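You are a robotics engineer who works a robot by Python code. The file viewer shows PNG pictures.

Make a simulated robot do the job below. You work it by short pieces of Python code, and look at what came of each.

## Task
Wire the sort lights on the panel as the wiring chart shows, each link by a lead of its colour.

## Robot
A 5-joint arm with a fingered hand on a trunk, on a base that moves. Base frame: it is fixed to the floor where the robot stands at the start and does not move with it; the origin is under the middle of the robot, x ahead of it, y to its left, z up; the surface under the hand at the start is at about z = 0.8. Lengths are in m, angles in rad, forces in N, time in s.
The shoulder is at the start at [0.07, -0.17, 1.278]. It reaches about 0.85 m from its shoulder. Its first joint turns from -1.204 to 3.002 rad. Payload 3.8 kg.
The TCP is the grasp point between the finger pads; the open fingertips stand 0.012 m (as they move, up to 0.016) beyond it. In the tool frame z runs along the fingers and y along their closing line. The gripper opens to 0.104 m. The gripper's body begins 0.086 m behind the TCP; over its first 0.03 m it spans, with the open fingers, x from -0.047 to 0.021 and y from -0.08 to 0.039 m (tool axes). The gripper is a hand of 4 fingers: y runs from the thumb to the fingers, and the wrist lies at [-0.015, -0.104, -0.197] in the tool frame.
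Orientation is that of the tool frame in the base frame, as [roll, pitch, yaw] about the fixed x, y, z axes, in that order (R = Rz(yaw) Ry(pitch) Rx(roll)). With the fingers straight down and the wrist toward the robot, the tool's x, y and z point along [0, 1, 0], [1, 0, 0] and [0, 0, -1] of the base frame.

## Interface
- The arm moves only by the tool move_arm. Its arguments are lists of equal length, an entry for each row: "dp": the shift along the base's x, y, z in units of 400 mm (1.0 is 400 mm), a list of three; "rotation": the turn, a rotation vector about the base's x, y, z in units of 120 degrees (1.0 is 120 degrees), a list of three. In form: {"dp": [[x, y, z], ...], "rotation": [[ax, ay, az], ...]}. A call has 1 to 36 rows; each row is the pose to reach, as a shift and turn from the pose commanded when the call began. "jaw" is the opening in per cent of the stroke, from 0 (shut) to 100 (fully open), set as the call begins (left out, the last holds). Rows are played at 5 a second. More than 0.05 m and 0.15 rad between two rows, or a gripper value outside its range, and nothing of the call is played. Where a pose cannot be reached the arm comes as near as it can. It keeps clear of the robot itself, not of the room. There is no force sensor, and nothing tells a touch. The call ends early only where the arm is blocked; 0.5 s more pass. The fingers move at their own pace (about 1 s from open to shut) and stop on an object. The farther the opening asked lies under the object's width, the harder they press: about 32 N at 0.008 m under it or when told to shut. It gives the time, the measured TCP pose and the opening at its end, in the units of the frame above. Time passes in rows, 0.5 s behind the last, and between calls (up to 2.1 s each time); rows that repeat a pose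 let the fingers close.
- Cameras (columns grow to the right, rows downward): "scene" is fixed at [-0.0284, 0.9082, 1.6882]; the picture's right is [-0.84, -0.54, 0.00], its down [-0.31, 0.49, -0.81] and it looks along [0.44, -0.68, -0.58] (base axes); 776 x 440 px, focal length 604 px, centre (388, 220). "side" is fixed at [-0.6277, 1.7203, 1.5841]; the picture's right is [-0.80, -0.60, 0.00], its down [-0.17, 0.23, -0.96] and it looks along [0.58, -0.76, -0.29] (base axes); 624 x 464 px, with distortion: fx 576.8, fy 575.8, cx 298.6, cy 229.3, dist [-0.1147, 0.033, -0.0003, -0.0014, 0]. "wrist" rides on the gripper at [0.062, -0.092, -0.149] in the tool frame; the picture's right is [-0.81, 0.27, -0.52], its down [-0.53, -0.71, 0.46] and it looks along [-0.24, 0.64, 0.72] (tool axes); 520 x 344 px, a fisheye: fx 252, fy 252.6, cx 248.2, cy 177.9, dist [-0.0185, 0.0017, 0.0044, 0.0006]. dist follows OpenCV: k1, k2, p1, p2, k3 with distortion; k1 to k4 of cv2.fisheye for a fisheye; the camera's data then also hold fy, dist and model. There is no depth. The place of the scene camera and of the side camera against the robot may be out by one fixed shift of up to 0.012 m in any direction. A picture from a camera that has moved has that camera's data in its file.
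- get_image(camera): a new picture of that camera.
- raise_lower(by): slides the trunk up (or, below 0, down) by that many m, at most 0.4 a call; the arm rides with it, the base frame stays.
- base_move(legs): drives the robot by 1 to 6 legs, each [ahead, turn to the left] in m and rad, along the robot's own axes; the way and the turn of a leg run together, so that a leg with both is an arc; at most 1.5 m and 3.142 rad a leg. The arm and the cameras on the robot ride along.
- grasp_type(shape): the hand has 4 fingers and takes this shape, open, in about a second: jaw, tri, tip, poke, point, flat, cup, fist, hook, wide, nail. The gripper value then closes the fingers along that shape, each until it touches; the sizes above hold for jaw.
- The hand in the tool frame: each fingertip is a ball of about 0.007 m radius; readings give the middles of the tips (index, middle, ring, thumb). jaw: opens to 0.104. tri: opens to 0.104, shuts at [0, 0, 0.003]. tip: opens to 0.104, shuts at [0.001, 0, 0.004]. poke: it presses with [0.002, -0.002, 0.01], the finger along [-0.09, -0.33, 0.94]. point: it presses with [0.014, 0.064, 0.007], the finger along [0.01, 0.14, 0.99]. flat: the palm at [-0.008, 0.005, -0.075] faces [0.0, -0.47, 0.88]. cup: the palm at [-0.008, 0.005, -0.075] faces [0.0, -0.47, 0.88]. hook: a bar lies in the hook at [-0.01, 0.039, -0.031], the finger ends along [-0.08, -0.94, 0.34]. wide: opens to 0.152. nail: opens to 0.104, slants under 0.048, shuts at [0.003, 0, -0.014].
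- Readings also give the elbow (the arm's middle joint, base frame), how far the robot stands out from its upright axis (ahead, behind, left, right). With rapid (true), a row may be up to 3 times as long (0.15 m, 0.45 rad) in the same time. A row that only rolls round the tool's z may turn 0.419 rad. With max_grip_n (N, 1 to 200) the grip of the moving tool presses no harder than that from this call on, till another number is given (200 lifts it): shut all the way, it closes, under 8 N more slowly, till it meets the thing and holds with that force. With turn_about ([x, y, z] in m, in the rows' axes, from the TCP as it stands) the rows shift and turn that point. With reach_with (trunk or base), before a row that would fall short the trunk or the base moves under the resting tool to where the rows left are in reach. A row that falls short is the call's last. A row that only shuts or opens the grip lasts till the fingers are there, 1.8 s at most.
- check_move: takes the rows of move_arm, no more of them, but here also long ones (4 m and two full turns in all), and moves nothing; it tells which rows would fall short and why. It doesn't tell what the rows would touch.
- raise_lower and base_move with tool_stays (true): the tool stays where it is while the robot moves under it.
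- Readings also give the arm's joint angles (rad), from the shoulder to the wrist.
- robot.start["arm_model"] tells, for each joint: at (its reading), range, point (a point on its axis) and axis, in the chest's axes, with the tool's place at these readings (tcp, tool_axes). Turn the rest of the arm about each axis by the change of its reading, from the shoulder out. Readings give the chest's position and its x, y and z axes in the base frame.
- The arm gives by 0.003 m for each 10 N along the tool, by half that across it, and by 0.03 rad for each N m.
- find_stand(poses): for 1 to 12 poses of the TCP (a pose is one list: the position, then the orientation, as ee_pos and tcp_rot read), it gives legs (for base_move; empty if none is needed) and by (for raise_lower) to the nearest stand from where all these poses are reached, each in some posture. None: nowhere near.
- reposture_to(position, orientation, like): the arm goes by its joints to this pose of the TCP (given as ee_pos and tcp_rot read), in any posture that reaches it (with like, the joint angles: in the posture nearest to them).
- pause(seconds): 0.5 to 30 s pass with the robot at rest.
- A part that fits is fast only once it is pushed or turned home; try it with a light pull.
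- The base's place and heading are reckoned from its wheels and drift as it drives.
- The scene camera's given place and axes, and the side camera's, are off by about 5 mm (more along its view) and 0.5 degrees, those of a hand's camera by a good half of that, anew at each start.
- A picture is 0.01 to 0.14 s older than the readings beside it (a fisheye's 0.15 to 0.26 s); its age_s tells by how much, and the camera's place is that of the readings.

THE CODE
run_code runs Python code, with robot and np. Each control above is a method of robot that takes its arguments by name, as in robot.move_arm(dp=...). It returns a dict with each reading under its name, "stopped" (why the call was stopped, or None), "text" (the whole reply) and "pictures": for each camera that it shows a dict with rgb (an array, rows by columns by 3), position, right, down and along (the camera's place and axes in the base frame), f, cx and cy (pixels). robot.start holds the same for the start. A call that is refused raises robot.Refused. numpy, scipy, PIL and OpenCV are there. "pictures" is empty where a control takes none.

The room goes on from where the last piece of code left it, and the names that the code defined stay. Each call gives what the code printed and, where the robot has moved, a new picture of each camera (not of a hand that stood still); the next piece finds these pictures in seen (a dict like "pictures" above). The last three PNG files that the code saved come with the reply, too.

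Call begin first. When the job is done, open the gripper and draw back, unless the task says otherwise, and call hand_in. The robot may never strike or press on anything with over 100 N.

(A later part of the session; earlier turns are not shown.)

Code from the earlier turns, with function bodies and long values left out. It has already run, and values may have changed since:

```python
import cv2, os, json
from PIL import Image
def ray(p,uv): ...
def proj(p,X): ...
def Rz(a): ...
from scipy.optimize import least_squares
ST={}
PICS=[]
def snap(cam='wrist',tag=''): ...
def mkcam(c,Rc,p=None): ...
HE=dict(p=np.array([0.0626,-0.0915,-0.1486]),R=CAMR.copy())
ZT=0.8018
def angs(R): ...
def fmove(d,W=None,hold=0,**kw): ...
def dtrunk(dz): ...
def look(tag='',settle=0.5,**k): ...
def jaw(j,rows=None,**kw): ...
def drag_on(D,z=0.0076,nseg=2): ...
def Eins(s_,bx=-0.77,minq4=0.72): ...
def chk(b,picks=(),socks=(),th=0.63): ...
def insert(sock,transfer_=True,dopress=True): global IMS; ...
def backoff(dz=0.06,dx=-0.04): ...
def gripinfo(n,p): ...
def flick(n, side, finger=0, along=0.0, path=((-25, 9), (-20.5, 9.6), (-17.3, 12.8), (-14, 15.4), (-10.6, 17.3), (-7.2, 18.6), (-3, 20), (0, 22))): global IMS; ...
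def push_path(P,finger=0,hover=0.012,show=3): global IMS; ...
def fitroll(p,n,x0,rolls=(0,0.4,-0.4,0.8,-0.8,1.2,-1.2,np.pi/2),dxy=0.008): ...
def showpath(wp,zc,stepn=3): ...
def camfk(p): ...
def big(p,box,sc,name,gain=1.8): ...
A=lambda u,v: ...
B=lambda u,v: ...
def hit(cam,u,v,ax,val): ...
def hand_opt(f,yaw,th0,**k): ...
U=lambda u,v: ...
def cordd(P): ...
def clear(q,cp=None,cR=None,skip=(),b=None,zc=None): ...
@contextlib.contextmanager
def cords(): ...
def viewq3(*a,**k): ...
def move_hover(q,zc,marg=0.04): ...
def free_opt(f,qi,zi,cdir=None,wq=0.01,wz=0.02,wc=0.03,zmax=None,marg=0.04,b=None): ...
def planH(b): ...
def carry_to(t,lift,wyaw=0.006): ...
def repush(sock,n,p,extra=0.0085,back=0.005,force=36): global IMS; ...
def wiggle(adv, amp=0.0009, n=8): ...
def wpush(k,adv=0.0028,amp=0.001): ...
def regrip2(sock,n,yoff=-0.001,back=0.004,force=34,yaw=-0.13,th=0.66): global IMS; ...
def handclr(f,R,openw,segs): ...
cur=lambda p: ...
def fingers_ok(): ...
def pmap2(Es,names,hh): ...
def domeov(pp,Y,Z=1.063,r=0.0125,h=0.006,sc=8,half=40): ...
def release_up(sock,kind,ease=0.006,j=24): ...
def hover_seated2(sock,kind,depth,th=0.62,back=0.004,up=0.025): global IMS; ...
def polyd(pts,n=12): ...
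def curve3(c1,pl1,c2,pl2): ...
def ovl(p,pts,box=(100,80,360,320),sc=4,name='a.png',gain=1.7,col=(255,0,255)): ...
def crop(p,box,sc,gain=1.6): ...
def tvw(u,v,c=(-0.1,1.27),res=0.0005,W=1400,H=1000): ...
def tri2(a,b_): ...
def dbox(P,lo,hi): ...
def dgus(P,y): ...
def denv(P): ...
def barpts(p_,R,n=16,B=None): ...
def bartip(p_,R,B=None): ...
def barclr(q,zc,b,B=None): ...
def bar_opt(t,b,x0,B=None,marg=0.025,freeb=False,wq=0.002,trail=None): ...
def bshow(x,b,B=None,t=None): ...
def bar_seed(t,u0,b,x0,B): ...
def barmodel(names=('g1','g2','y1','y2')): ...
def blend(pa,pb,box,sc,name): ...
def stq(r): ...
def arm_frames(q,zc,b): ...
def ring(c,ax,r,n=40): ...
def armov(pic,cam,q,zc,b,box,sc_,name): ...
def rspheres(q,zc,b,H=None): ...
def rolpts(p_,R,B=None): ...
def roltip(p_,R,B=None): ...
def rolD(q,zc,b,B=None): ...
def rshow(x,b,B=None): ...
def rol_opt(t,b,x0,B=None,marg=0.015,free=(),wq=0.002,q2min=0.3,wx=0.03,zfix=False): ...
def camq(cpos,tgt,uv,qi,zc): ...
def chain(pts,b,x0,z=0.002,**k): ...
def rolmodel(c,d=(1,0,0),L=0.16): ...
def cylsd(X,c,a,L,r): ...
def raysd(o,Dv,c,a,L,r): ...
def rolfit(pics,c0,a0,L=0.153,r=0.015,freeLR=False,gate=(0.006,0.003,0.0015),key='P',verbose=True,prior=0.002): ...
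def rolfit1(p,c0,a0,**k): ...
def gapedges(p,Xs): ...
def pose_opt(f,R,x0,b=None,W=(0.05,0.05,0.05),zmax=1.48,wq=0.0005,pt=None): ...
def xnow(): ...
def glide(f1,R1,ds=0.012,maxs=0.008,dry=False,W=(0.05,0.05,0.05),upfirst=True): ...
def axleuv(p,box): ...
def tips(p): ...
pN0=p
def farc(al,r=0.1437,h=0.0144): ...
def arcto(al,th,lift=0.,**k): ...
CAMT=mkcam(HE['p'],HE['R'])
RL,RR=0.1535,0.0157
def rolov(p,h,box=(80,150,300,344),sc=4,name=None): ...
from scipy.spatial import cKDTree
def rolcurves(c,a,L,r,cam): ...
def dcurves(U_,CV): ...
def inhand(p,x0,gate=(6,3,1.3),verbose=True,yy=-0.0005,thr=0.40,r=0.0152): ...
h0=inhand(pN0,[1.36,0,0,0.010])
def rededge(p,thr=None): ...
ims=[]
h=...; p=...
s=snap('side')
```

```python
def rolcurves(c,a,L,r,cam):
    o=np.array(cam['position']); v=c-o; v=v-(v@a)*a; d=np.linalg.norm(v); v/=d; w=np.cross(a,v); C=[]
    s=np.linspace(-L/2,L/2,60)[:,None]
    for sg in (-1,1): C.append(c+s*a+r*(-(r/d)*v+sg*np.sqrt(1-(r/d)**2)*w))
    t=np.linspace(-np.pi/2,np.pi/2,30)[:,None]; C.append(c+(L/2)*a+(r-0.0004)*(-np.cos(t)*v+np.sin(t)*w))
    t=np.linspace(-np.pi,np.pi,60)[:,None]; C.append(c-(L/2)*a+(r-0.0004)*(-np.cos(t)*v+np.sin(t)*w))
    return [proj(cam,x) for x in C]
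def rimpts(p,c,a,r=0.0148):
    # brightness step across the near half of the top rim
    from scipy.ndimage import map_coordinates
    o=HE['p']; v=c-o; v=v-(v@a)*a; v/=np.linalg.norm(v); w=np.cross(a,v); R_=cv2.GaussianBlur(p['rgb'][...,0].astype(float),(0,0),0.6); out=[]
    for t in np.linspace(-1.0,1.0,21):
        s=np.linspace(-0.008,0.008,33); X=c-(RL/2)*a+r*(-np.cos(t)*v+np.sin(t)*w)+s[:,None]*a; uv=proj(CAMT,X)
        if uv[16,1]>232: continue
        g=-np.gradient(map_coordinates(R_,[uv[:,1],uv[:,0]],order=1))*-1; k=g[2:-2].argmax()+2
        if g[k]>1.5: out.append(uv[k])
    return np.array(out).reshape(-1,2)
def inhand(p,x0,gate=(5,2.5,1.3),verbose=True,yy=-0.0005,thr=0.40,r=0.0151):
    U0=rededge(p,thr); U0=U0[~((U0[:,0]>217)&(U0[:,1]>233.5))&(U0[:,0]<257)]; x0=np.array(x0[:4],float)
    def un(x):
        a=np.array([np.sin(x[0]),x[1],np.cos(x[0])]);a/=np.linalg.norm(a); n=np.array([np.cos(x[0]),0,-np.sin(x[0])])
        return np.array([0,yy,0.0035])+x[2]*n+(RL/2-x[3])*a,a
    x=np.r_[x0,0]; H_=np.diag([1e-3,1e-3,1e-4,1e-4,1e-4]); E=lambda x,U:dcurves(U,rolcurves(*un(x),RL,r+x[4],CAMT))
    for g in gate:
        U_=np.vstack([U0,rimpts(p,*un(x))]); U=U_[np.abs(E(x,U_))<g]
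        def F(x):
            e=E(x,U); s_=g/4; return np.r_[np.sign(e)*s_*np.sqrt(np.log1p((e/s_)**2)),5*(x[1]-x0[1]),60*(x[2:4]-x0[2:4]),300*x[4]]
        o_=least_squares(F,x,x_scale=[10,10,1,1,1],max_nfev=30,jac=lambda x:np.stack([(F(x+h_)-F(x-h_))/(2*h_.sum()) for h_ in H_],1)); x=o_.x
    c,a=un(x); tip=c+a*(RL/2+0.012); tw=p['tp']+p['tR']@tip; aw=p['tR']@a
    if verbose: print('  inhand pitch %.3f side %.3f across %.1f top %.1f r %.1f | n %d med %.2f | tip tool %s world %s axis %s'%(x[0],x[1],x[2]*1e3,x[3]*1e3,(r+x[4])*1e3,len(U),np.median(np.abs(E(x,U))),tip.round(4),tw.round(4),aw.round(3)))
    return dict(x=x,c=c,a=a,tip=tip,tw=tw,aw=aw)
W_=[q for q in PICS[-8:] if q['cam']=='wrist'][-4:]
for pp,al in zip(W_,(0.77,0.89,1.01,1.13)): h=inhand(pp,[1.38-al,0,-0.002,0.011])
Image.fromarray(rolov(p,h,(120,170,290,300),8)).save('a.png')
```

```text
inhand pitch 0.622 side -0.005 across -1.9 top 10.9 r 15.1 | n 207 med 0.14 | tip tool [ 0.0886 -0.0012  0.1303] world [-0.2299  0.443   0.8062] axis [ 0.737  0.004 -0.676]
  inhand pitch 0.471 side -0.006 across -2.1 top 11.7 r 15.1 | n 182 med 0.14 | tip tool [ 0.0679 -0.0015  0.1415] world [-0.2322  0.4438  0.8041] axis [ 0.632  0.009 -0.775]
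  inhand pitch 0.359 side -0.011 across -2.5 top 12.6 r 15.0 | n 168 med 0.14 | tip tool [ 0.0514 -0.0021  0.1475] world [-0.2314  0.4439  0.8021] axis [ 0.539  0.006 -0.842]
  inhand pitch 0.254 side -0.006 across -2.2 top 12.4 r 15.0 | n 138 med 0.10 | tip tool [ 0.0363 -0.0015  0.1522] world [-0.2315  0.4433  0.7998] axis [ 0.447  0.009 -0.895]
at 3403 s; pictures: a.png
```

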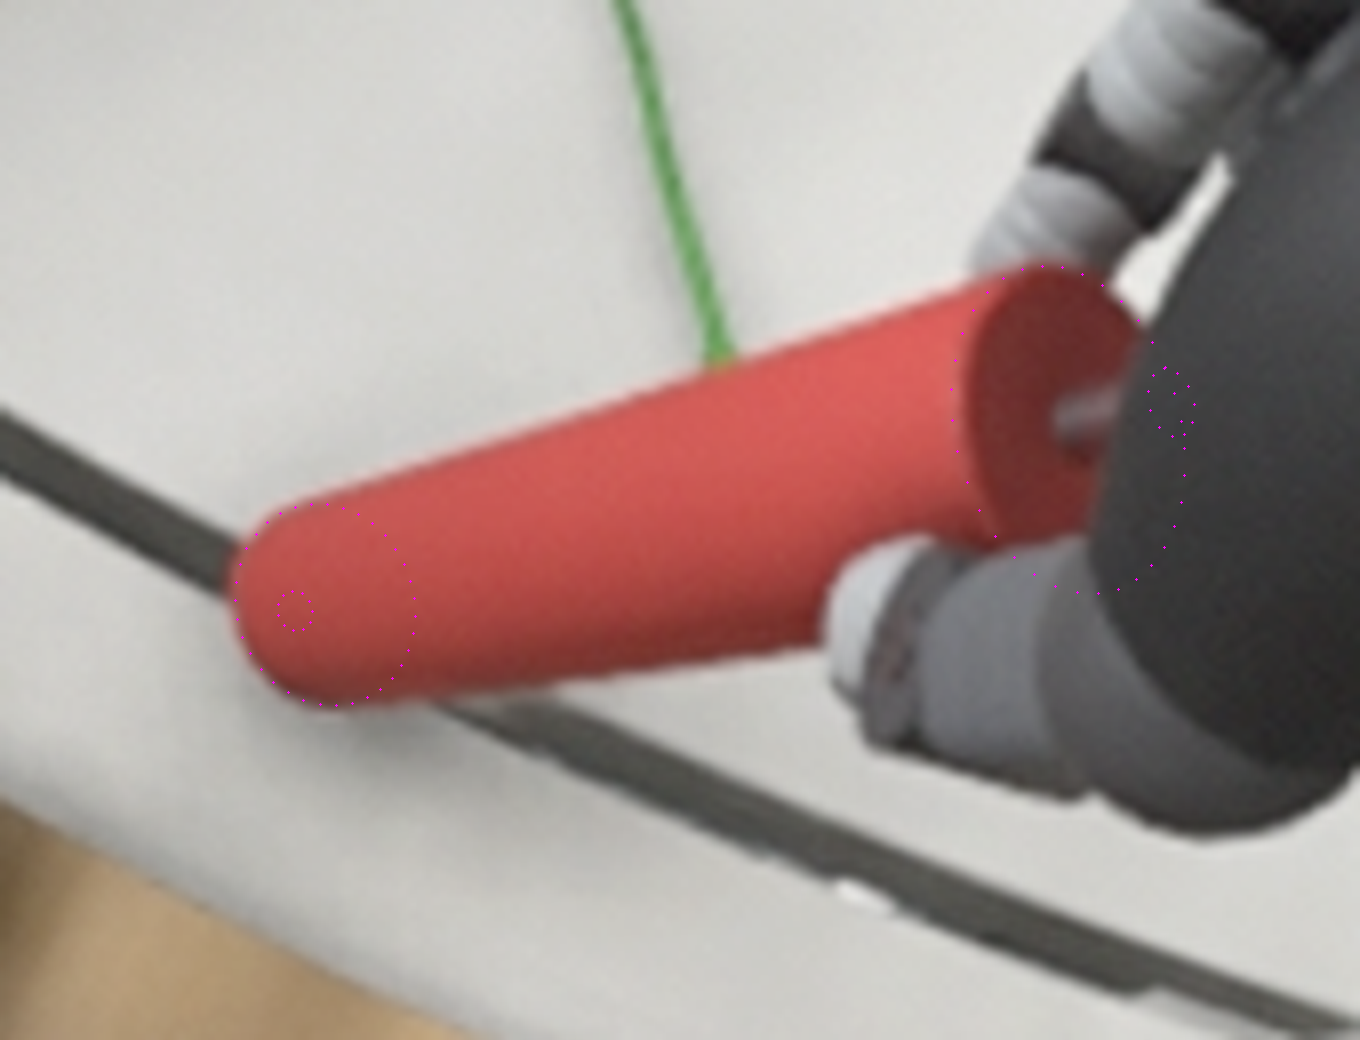

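```python
TIP0=np.array([-0.2315,0.4422,0.8008])
def farc(al,r=0.153,h=0.0022): return TIP0+np.array([-r*np.cos(al)+h*np.sin(al),0,r*np.sin(al)+h*np.cos(al)])
ims=[]
for al,th in ((1.22,0.16),(1.34,0.10),(1.46,0.04),(1.57,0.0)):
    p=arcto(al,th); h=inhand(p,[np.pi/2-al-th+0.02,0,h['x'][2],h['x'][3]]); ims.append(rolov(p,h,(120,170,290,310),5))
Image.fromarray(np.vstack([np.hstack(ims[:2]),np.hstack(ims[2:])])).save('a.png')
s=snap('side'); Image.fromarray(crop(s,(200,230,340,350),8)).save('b.png'); print(angs(p['tR']))
```

```text
al 1.22 w 0.0282 idx [-0.0006  0.0197  0.0045] th [-0.0001 -0.0212  0.0018] f [-0.28    0.4428  0.9439] zc 1.458
  inhand pitch 0.188 side -0.005 across -2.4 top 11.5 r 15.0 | n 131 med 0.10 | tip tool [ 0.0264 -0.0012  0.1552] world [-0.2305  0.4441  0.7979] axis [ 0.34   0.005 -0.941]
al 1.34 w 0.0282 idx [-0.0006  0.0197  0.0045] th [-0.0001 -0.0212  0.0018] f [-0.2641  0.4423  0.9509] zc 1.450
  inhand pitch 0.130 side -0.006 across -2.6 top 11.7 r 14.9 | n 122 med 0.11 | tip tool [ 0.0173 -0.0015  0.1564] world [-0.2318  0.4442  0.8004] axis [ 0.229  0.009 -0.973]
al 1.46 w 0.0294 idx [0.     0.0213 0.0041] th [-0.0003 -0.0203  0.0021] f [-0.2465  0.4416  0.9565] zc 1.417
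  inhand pitch 0.073 side -0.025 across -2.6 top 13.8 r 14.9 | n 114 med 0.08 | tip tool [ 0.0085 -0.0043  0.1549] world [-0.2319  0.4456  0.8054] axis [ 0.117  0.023 -0.993]
al 1.57 w 0.0299 idx [0.0003 0.0201 0.0026] th [-0.0006 -0.0199  0.0023] f [-0.2307  0.4429  0.9542] zc 1.361
  inhand pitch 0.011 side -0.016 across -2.9 top 16.0 r 14.9 | n 105 med 0.09 | tip tool [-0.0012 -0.0029  0.153 ] world [-0.2316  0.4453  0.8045] axis [ 0.017  0.013 -1.   ]
(np.float64(-0.0014051952299029152), np.float64(0.005252022027298793), np.float64(-0.003082347303906796))
at 3425 s; pictures: scene, wrist, side, a.png, b.png
```

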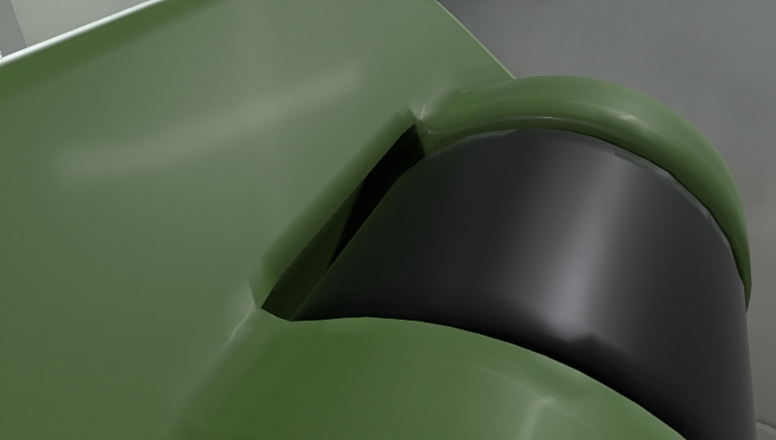

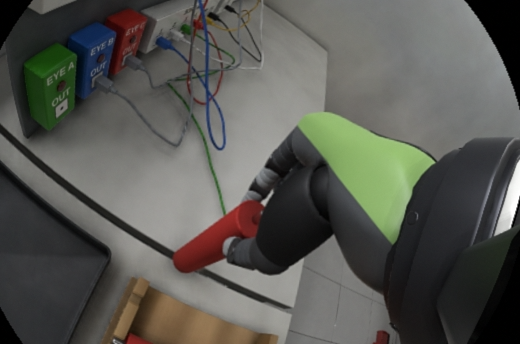

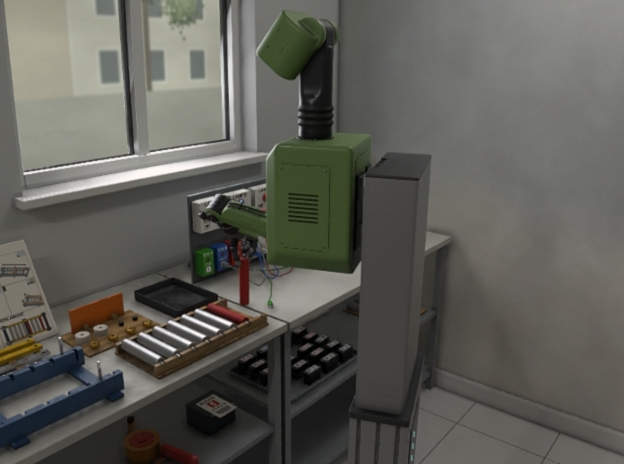

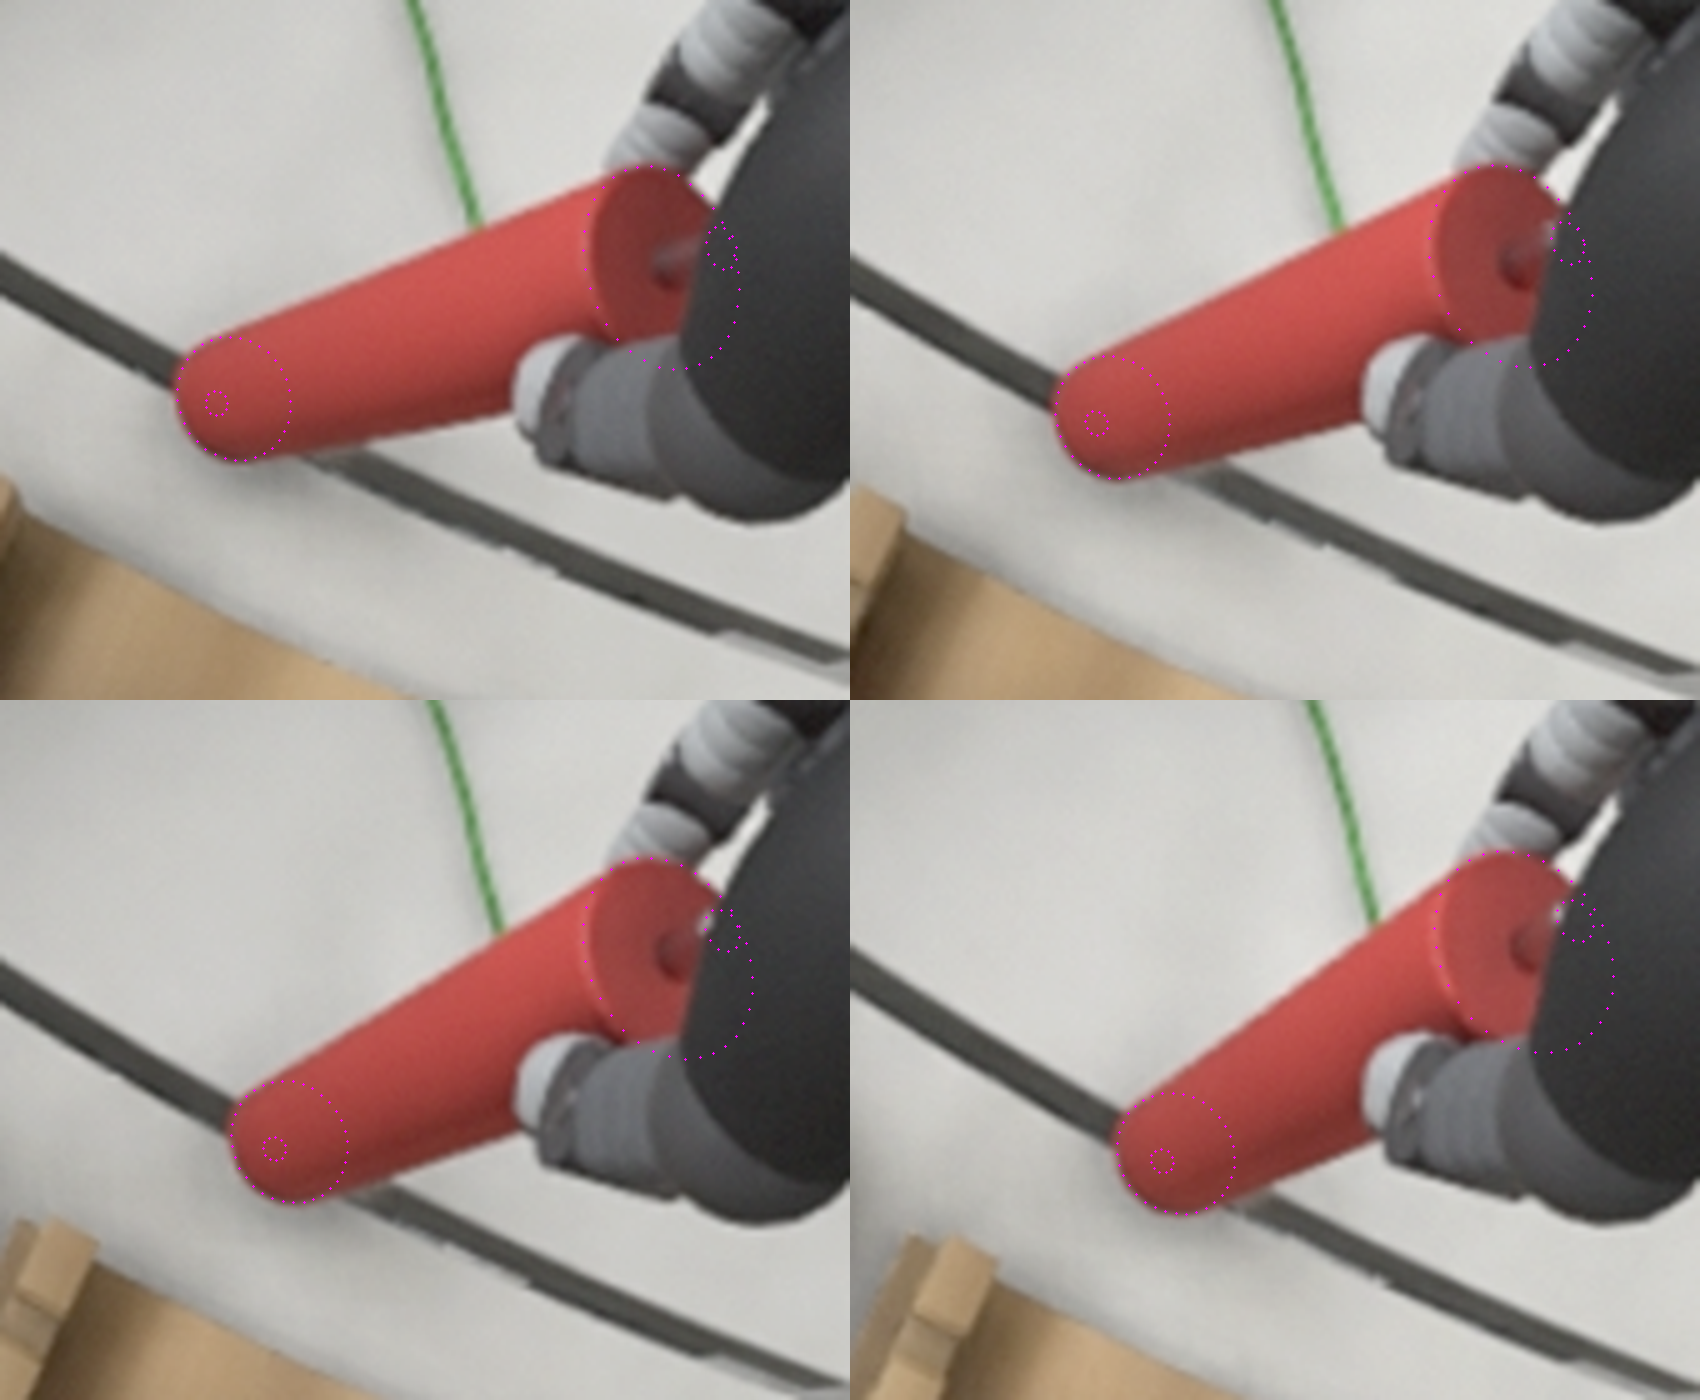

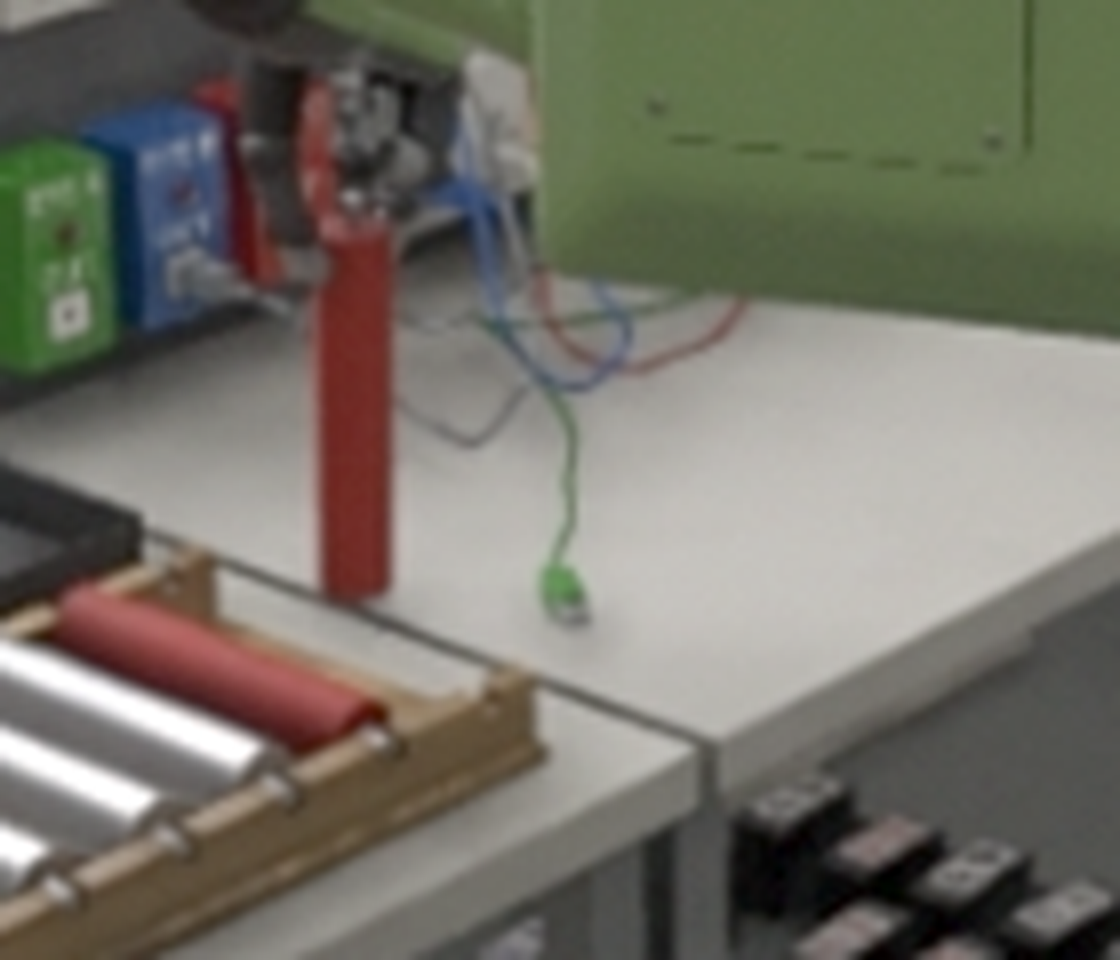

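```python
jaw(0,rows=4,max_grip_n=12); p=look(verbose=False); print(tips(p)); h=inhand(p,h['x'])
jaw(0,rows=4,max_grip_n=16); p=look(verbose=False); print(tips(p)); h=inhand(p,h['x']); print(ST['r']['text'])
Image.fromarray(rolov(p,h,(120,170,290,310),8)).save('a.png')
```

```text
w 0.0294 idx [0.0003 0.0201 0.0026] th [-0.0006 -0.0199  0.0023] f [-0.2306  0.4429  0.9542]
  inhand pitch 0.014 side -0.016 across -3.3 top 16.1 r 14.9 | n 104 med 0.11 | tip tool [-0.0012 -0.0029  0.1529] world [-0.2316  0.4453  0.8046] axis [ 0.019  0.012 -1.   ]
w 0.0291 idx [0.0008 0.0201 0.004 ] th [-0.0006 -0.0199  0.0023] f [-0.2306  0.4428  0.9543]
  inhand pitch 0.012 side -0.019 across -2.8 top 16.5 r 14.8 | n 104 med 0.12 | tip tool [-0.001  -0.0034  0.1525] world [-0.2315  0.4457  0.8051] axis [ 0.017  0.016 -1.   ]
time_s: 3427.5
ee_pos: [0.5704, 0.5106, 0.9571]
tcp_rot: [3.136, -0.005, 0.057]
grip_width: 0.0291
shape: tip
fingertips: [[0.0008, 0.0201, 0.004], [-0.0088, -0.002, -0.0575], [-0.0249, -0.0036, -0.0665], [-0.0006, -0.0199, 0.0023]]
joint angles: [0.384, 0.707, 0.0, 1.271, 0.0, -1.803, 1.634]
elbow: [0.2686, 0.5615, 1.1354]
trunk travel left (down, up): [-0.813, 0.127]
robot x, y, heading: [-0.071, 0.8341, 0.442]
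stands out: [0.56, 0.272, 0.309, 0.612]
chest position: [-0.0735, 0.8312, 1.3615]
chest axes: [[0.9032, 0.4291, 0.0013], [-0.4291, 0.9032, -0.0013], [-0.0017, 0.0007, 1.0]]
at 3428 s; pictures: scene, wrist, side, a.png
```

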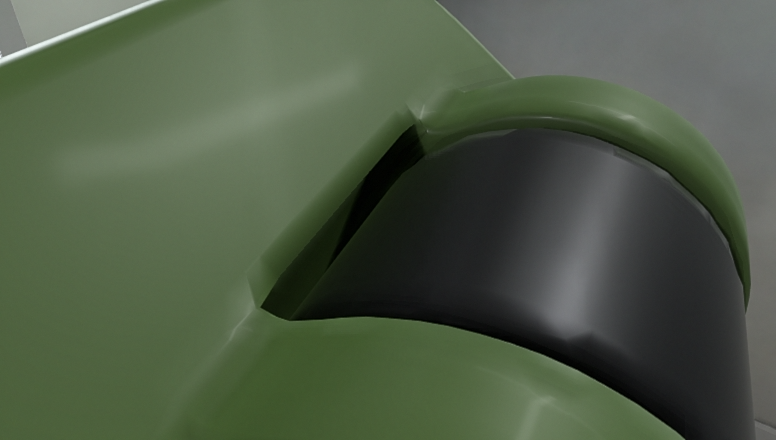

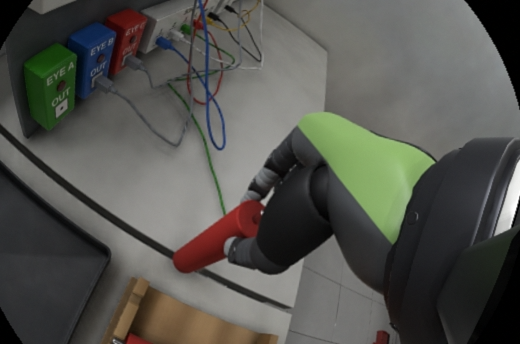

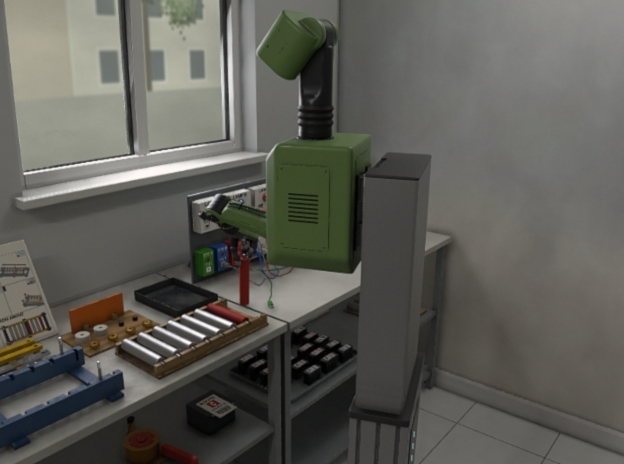

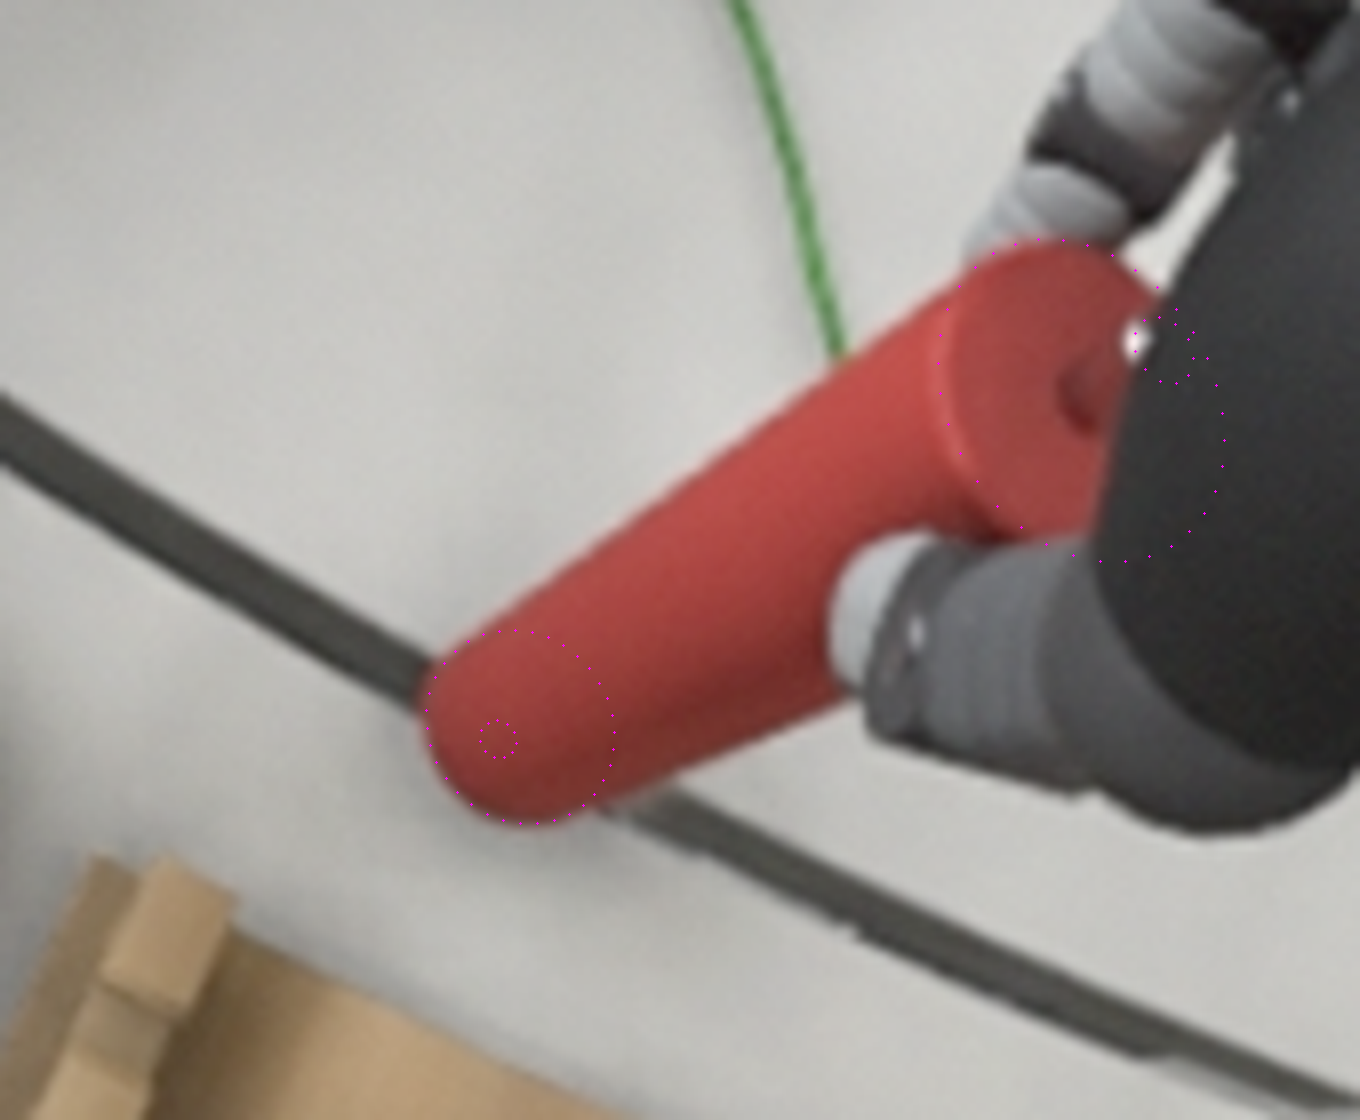

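```python
def gapc(p,Xs):
    from scipy.ndimage import map_coordinates
    g=(p['rgb'].astype(float)/255).mean(2)**2.2; out=[]
    for X_ in Xs:
        Y_=np.arange(0.432,0.454,0.0002); uv=proj(p['P'],np.c_[np.full_like(Y_,X_),Y_,np.full_like(Y_,ZT)]); v=map_coordinates(g,[uv[:,1],uv[:,0]],order=1)
        w=np.clip(1-v/np.linspace(v[0],v[-1],len(v)),0,1); w/=w.max(); out.append((X_,round(float(w@Y_/w.sum()),4),round(float(w.sum()*0.2),1)))
    return out
print(gapc(p,[-0.12,-0.15,-0.18,-0.2,-0.3,-0.32]))
dtrunk(0.004); p=look(verbose=False); print(tips(p),ST['r']['chest axes'][2]); h=inhand(p,h['x'])
fmove([0,-0.0018,0],np.diag([0.1,0.1,0.02])); p=look(verbose=False); print(tips(p),ST['r']['chest axes'][2]); h=inhand(p,h['x'])
for dz in (-0.003,-0.002,-0.002):
    dtrunk(dz); p=look(verbose=False); print(tips(p),ST['r']['chest axes'][2]); h=inhand(p,h['x'])
Image.fromarray(rolov(p,h,(120,170,290,310),8)).save('a.png')
```

```text
[(-0.12, 0.4423, 11.3), (-0.15, 0.4424, 11.0), (-0.18, 0.4424, 11.0), (-0.2, 0.4424, 11.0), (-0.3, 0.4421, 10.6), (-0.32, 0.4424, 11.1)]
w 0.0289 idx [0.0008 0.0201 0.004 ] th [-0.0006 -0.0199  0.0023] f [-0.2305  0.4424  0.9546] [-0.0009, 0.0002, 1.0]
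  inhand pitch 0.016 side -0.021 across -2.8 top 16.3 r 14.9 | n 106 med 0.10 | tip tool [-0.0004 -0.0037  0.1527] world [-0.2313  0.4456  0.8052] axis [ 0.017  0.018 -1.   ]
w 0.0284 idx [0.0008 0.0201 0.004 ] th [ 0.0003 -0.0203  0.0022] f [-0.2305  0.4412  0.9549] [-0.001, 0.0003, 1.0]
  inhand pitch 0.012 side -0.030 across -2.5 top 15.7 r 14.9 | n 105 med 0.12 | tip tool [-0.0008 -0.0049  0.1532] world [-0.2317  0.4456  0.805 ] axis [ 0.012  0.026 -1.   ]
w 0.0286 idx [0.0008 0.0201 0.004 ] th [ 0.0003 -0.0203  0.0022] f [-0.2302  0.4414  0.9545] [-0.0016, 0.0006, 1.0]
  inhand pitch 0.007 side -0.029 across -2.4 top 16.4 r 14.9 | n 105 med 0.10 | tip tool [-0.0014 -0.0047  0.1526] world [-0.2317  0.4457  0.8052] axis [ 0.01   0.025 -1.   ]
w 0.0291 idx [0.0008 0.0201 0.004 ] th [ 0.0003 -0.0203  0.0022] f [-0.2296  0.4415  0.9537] [-0.0021, 0.0009, 1.0]
  inhand pitch 0.002 side -0.029 across -2.3 top 16.9 r 14.9 | n 104 med 0.09 | tip tool [-0.002  -0.0048  0.1521] world [-0.2313  0.4457  0.8049] axis [ 0.008  0.025 -1.   ]
w 0.0288 idx [0.0008 0.0201 0.004 ] th [-0.0002 -0.0202  0.0023] f [-0.2296  0.4418  0.9539] [-0.0024, 0.001, 1.0]
  inhand pitch 0.001 side -0.028 across -2.5 top 17.1 r 14.8 | n 103 med 0.11 | tip tool [-0.0024 -0.0046  0.1519] world [-0.2316  0.4457  0.8053] axis [ 0.007  0.023 -1.   ]
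at 3433 s; pictures: scene, wrist, side, a.png
```

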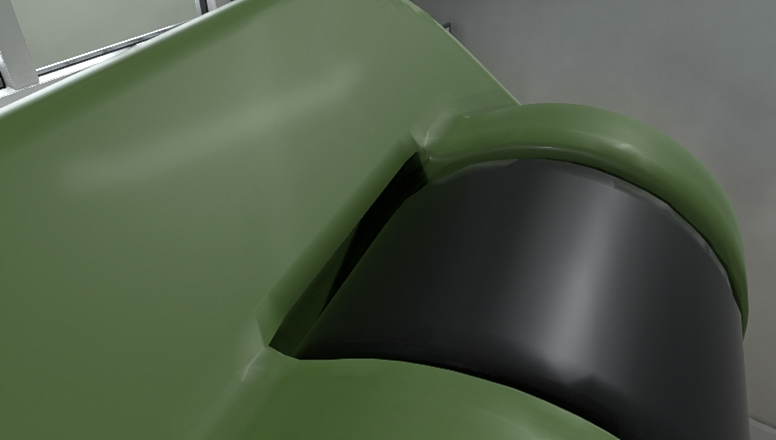

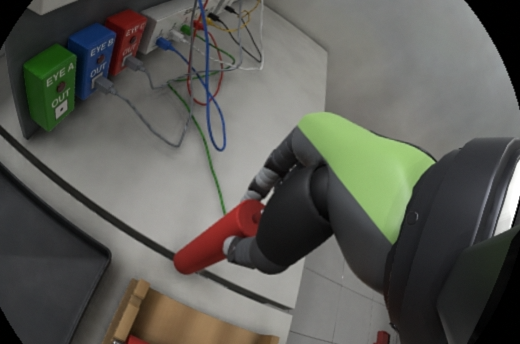

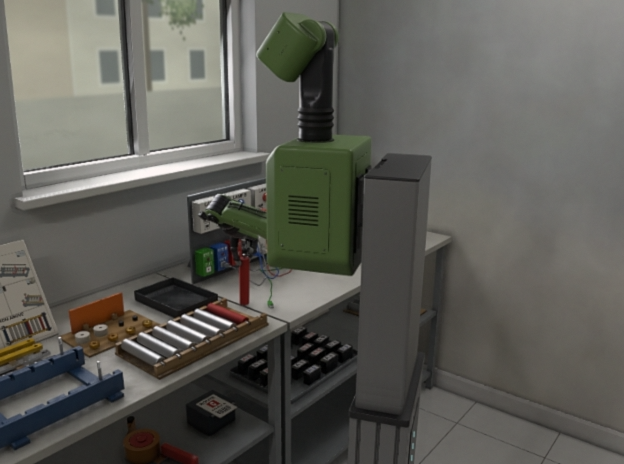

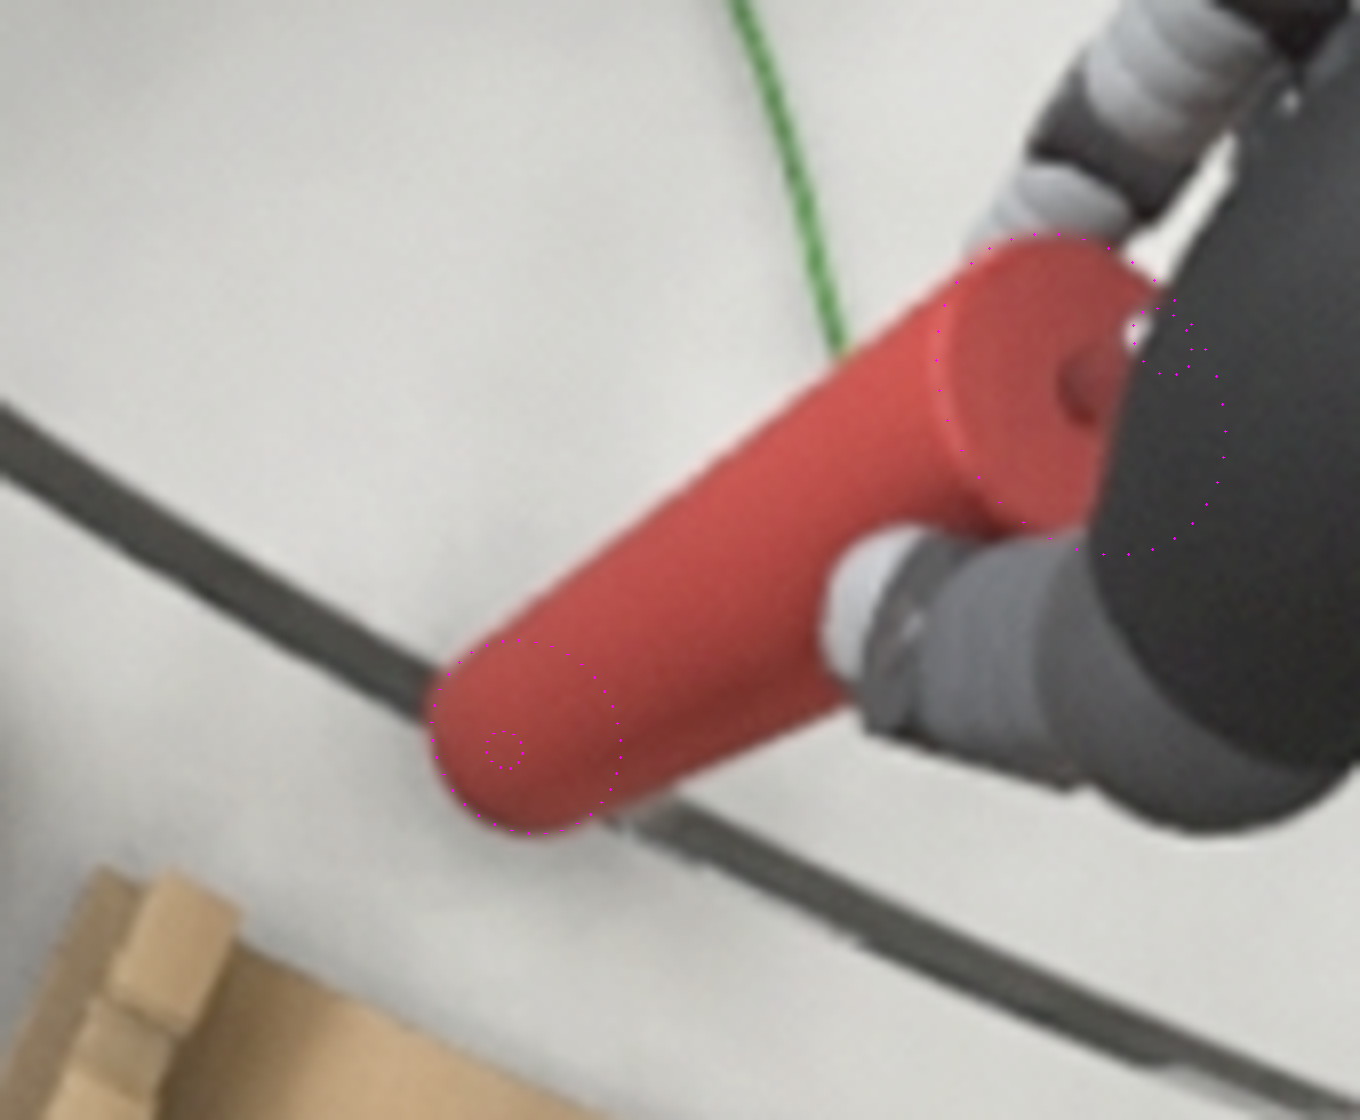

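```python
for i in range(5):
    dtrunk(0.004); p=look(verbose=False); print(tips(p),ST['r']['chest axes'][2],'zc %.4f'%ST['cp'][2]); h=inhand(p,h['x'])
    if h['tw'][2]>0.8085: break
Image.fromarray(rolov(p,h,(120,170,290,310),8)).save('a.png')
```

```text
w 0.0291 idx [0.0008 0.0201 0.004 ] th [-0.0002 -0.0202  0.0023] f [-0.2301  0.4416  0.9545] [-0.0017, 0.0007, 1.0] zc 1.3578
  inhand pitch 0.007 side -0.030 across -2.6 top 16.4 r 14.8 | n 105 med 0.11 | tip tool [-0.0015 -0.005   0.1526] world [-0.2317  0.4458  0.8052] axis [ 0.01   0.025 -1.   ]
w 0.0285 idx [0.0008 0.0201 0.004 ] th [-0.0002 -0.0202  0.0023] f [-0.23    0.4413  0.955 ] [-0.0008, 0.0003, 1.0] zc 1.3618
  inhand pitch 0.011 side -0.030 across -2.6 top 15.9 r 14.8 | n 105 med 0.12 | tip tool [-0.001  -0.0049  0.1531] world [-0.2317  0.4457  0.8052] axis [ 0.01   0.026 -1.   ]
w 0.0279 idx [0.0008 0.0201 0.004 ] th [-0.0001 -0.0204  0.0028] f [-0.2305  0.4409  0.9552] [-0.0001, -0.0001, 1.0] zc 1.3664
  inhand pitch 0.020 side -0.030 across -2.8 top 15.1 r 14.9 | n 107 med 0.12 | tip tool [ 0.0002 -0.005   0.1539] world [-0.2313  0.4456  0.8046] axis [ 0.016  0.028 -1.   ]
w 0.0275 idx [0.0008 0.0201 0.004 ] th [-0.0001 -0.0204  0.0028] f [-0.2306  0.4402  0.9583] [0.0004, -0.0003, 1.0] zc 1.3706
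  inhand pitch 0.051 side -0.023 across -2.7 top 14.5 r 14.9 | n 111 med 0.10 | tip tool [ 0.0049 -0.0039  0.1545] world [-0.2269  0.444   0.8071] axis [ 0.045  0.021 -0.999]
w 0.0275 idx [0.0008 0.0201 0.004 ] th [-0.0001 -0.0204  0.0028] f [-0.2307  0.44    0.9622] [0.0004, -0.0004, 1.0] zc 1.3760
  inhand pitch 0.044 side -0.022 across -2.8 top 14.5 r 14.9 | n 111 med 0.08 | tip tool [ 0.0039 -0.0039  0.1544] world [-0.2281  0.4437  0.8111] axis [ 0.039  0.021 -0.999]
at 3439 s; pictures: scene, wrist, side, a.png
```

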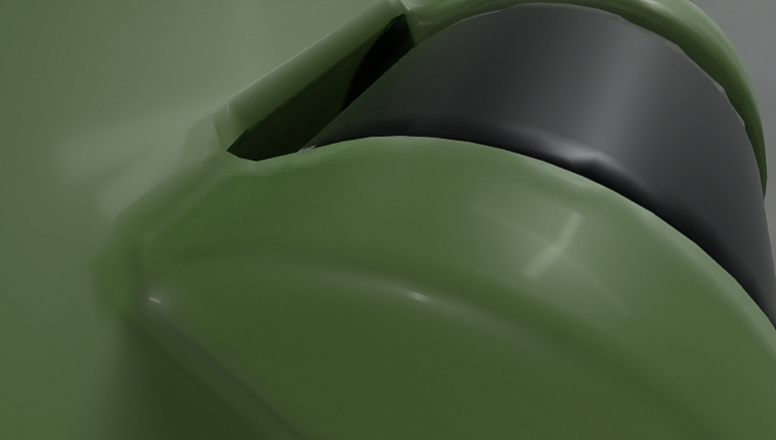

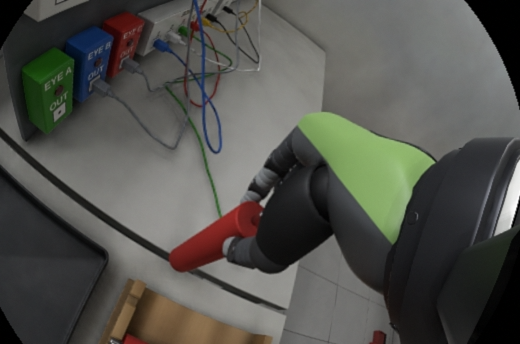

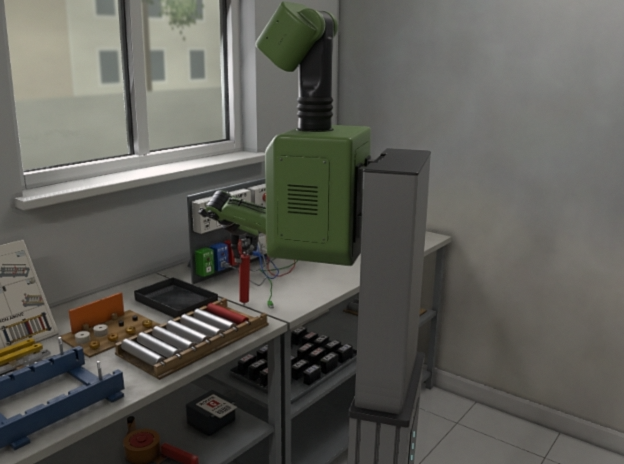

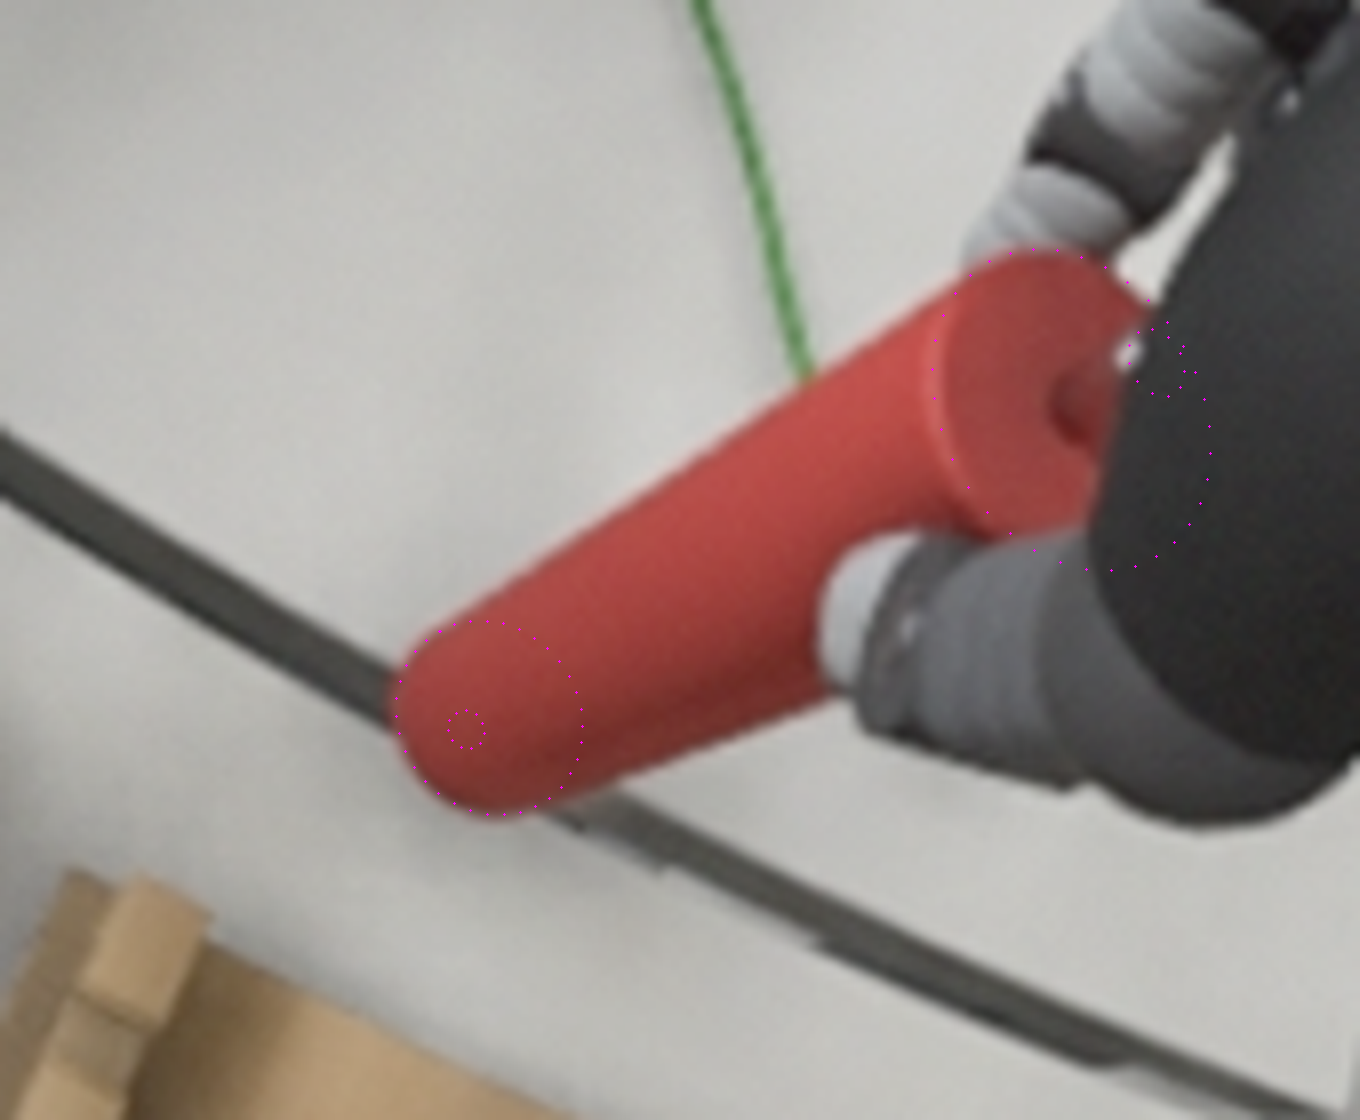

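```python
def tilt(): return Rz(-ST['r']['robot x, y, heading'][2])@np.array(ST['r']['chest axes'][2])
def rep(x0=None):
    global p,h
    p=look(verbose=False); print(tips(p),'tilt',(tilt()[:2]*1000).round(1),'zc %.4f'%ST['cp'][2]); h=inhand(p,h['x'] if x0 is None else x0)
fmove([0,-0.0016,0],np.diag([0.1,0.1,0.02])); rep()
for dz in (-0.005,-0.003,-0.003):
    dtrunk(dz); rep()
    if tilt()[0]<-0.0005: break
Image.fromarray(rolov(p,h,(120,170,290,310),8)).save('a.png')
```

```text
w 0.0275 idx [0.0008 0.0201 0.004 ] th [-0.0001 -0.0204  0.0028] f [-0.2309  0.4391  0.9627] tilt [ 0.2 -0.5] zc 1.3760
  inhand pitch 0.042 side -0.023 across -2.8 top 14.5 r 14.9 | n 110 med 0.11 | tip tool [ 0.0036 -0.0039  0.1544] world [-0.2286  0.4428  0.8115] axis [ 0.037  0.021 -0.999]
w 0.0275 idx [0.0008 0.0201 0.004 ] th [-0.0001 -0.0204  0.0028] f [-0.2308  0.4387  0.9573] tilt [ 0.2 -0.5] zc 1.3731
  inhand pitch 0.046 side -0.023 across -2.8 top 14.5 r 14.8 | n 111 med 0.09 | tip tool [ 0.0042 -0.0039  0.1544] world [-0.228   0.4425  0.8061] axis [ 0.04   0.022 -0.999]
w 0.0275 idx [0.0008 0.0201 0.004 ] th [-0.0001 -0.0204  0.0028] f [-0.2309  0.4387  0.9541] tilt [ 0.2 -0.5] zc 1.3703
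  inhand pitch 0.044 side -0.023 across -2.8 top 14.5 r 14.9 | n 111 med 0.11 | tip tool [ 0.0038 -0.0039  0.1545] world [-0.2284  0.4425  0.8029] axis [ 0.038  0.022 -0.999]
w 0.0274 idx [0.0008 0.0201 0.004 ] th [-0.0001 -0.0204  0.0028] f [-0.2312  0.4386  0.9513] tilt [ 0.3 -0.6] zc 1.3674
  inhand pitch 0.044 side -0.022 across -2.8 top 14.5 r 14.9 | n 109 med 0.10 | tip tool [ 0.0038 -0.0038  0.1544] world [-0.2285  0.4423  0.8001] axis [ 0.039  0.021 -0.999]
at 3444 s; pictures: scene, wrist, side, a.png
```

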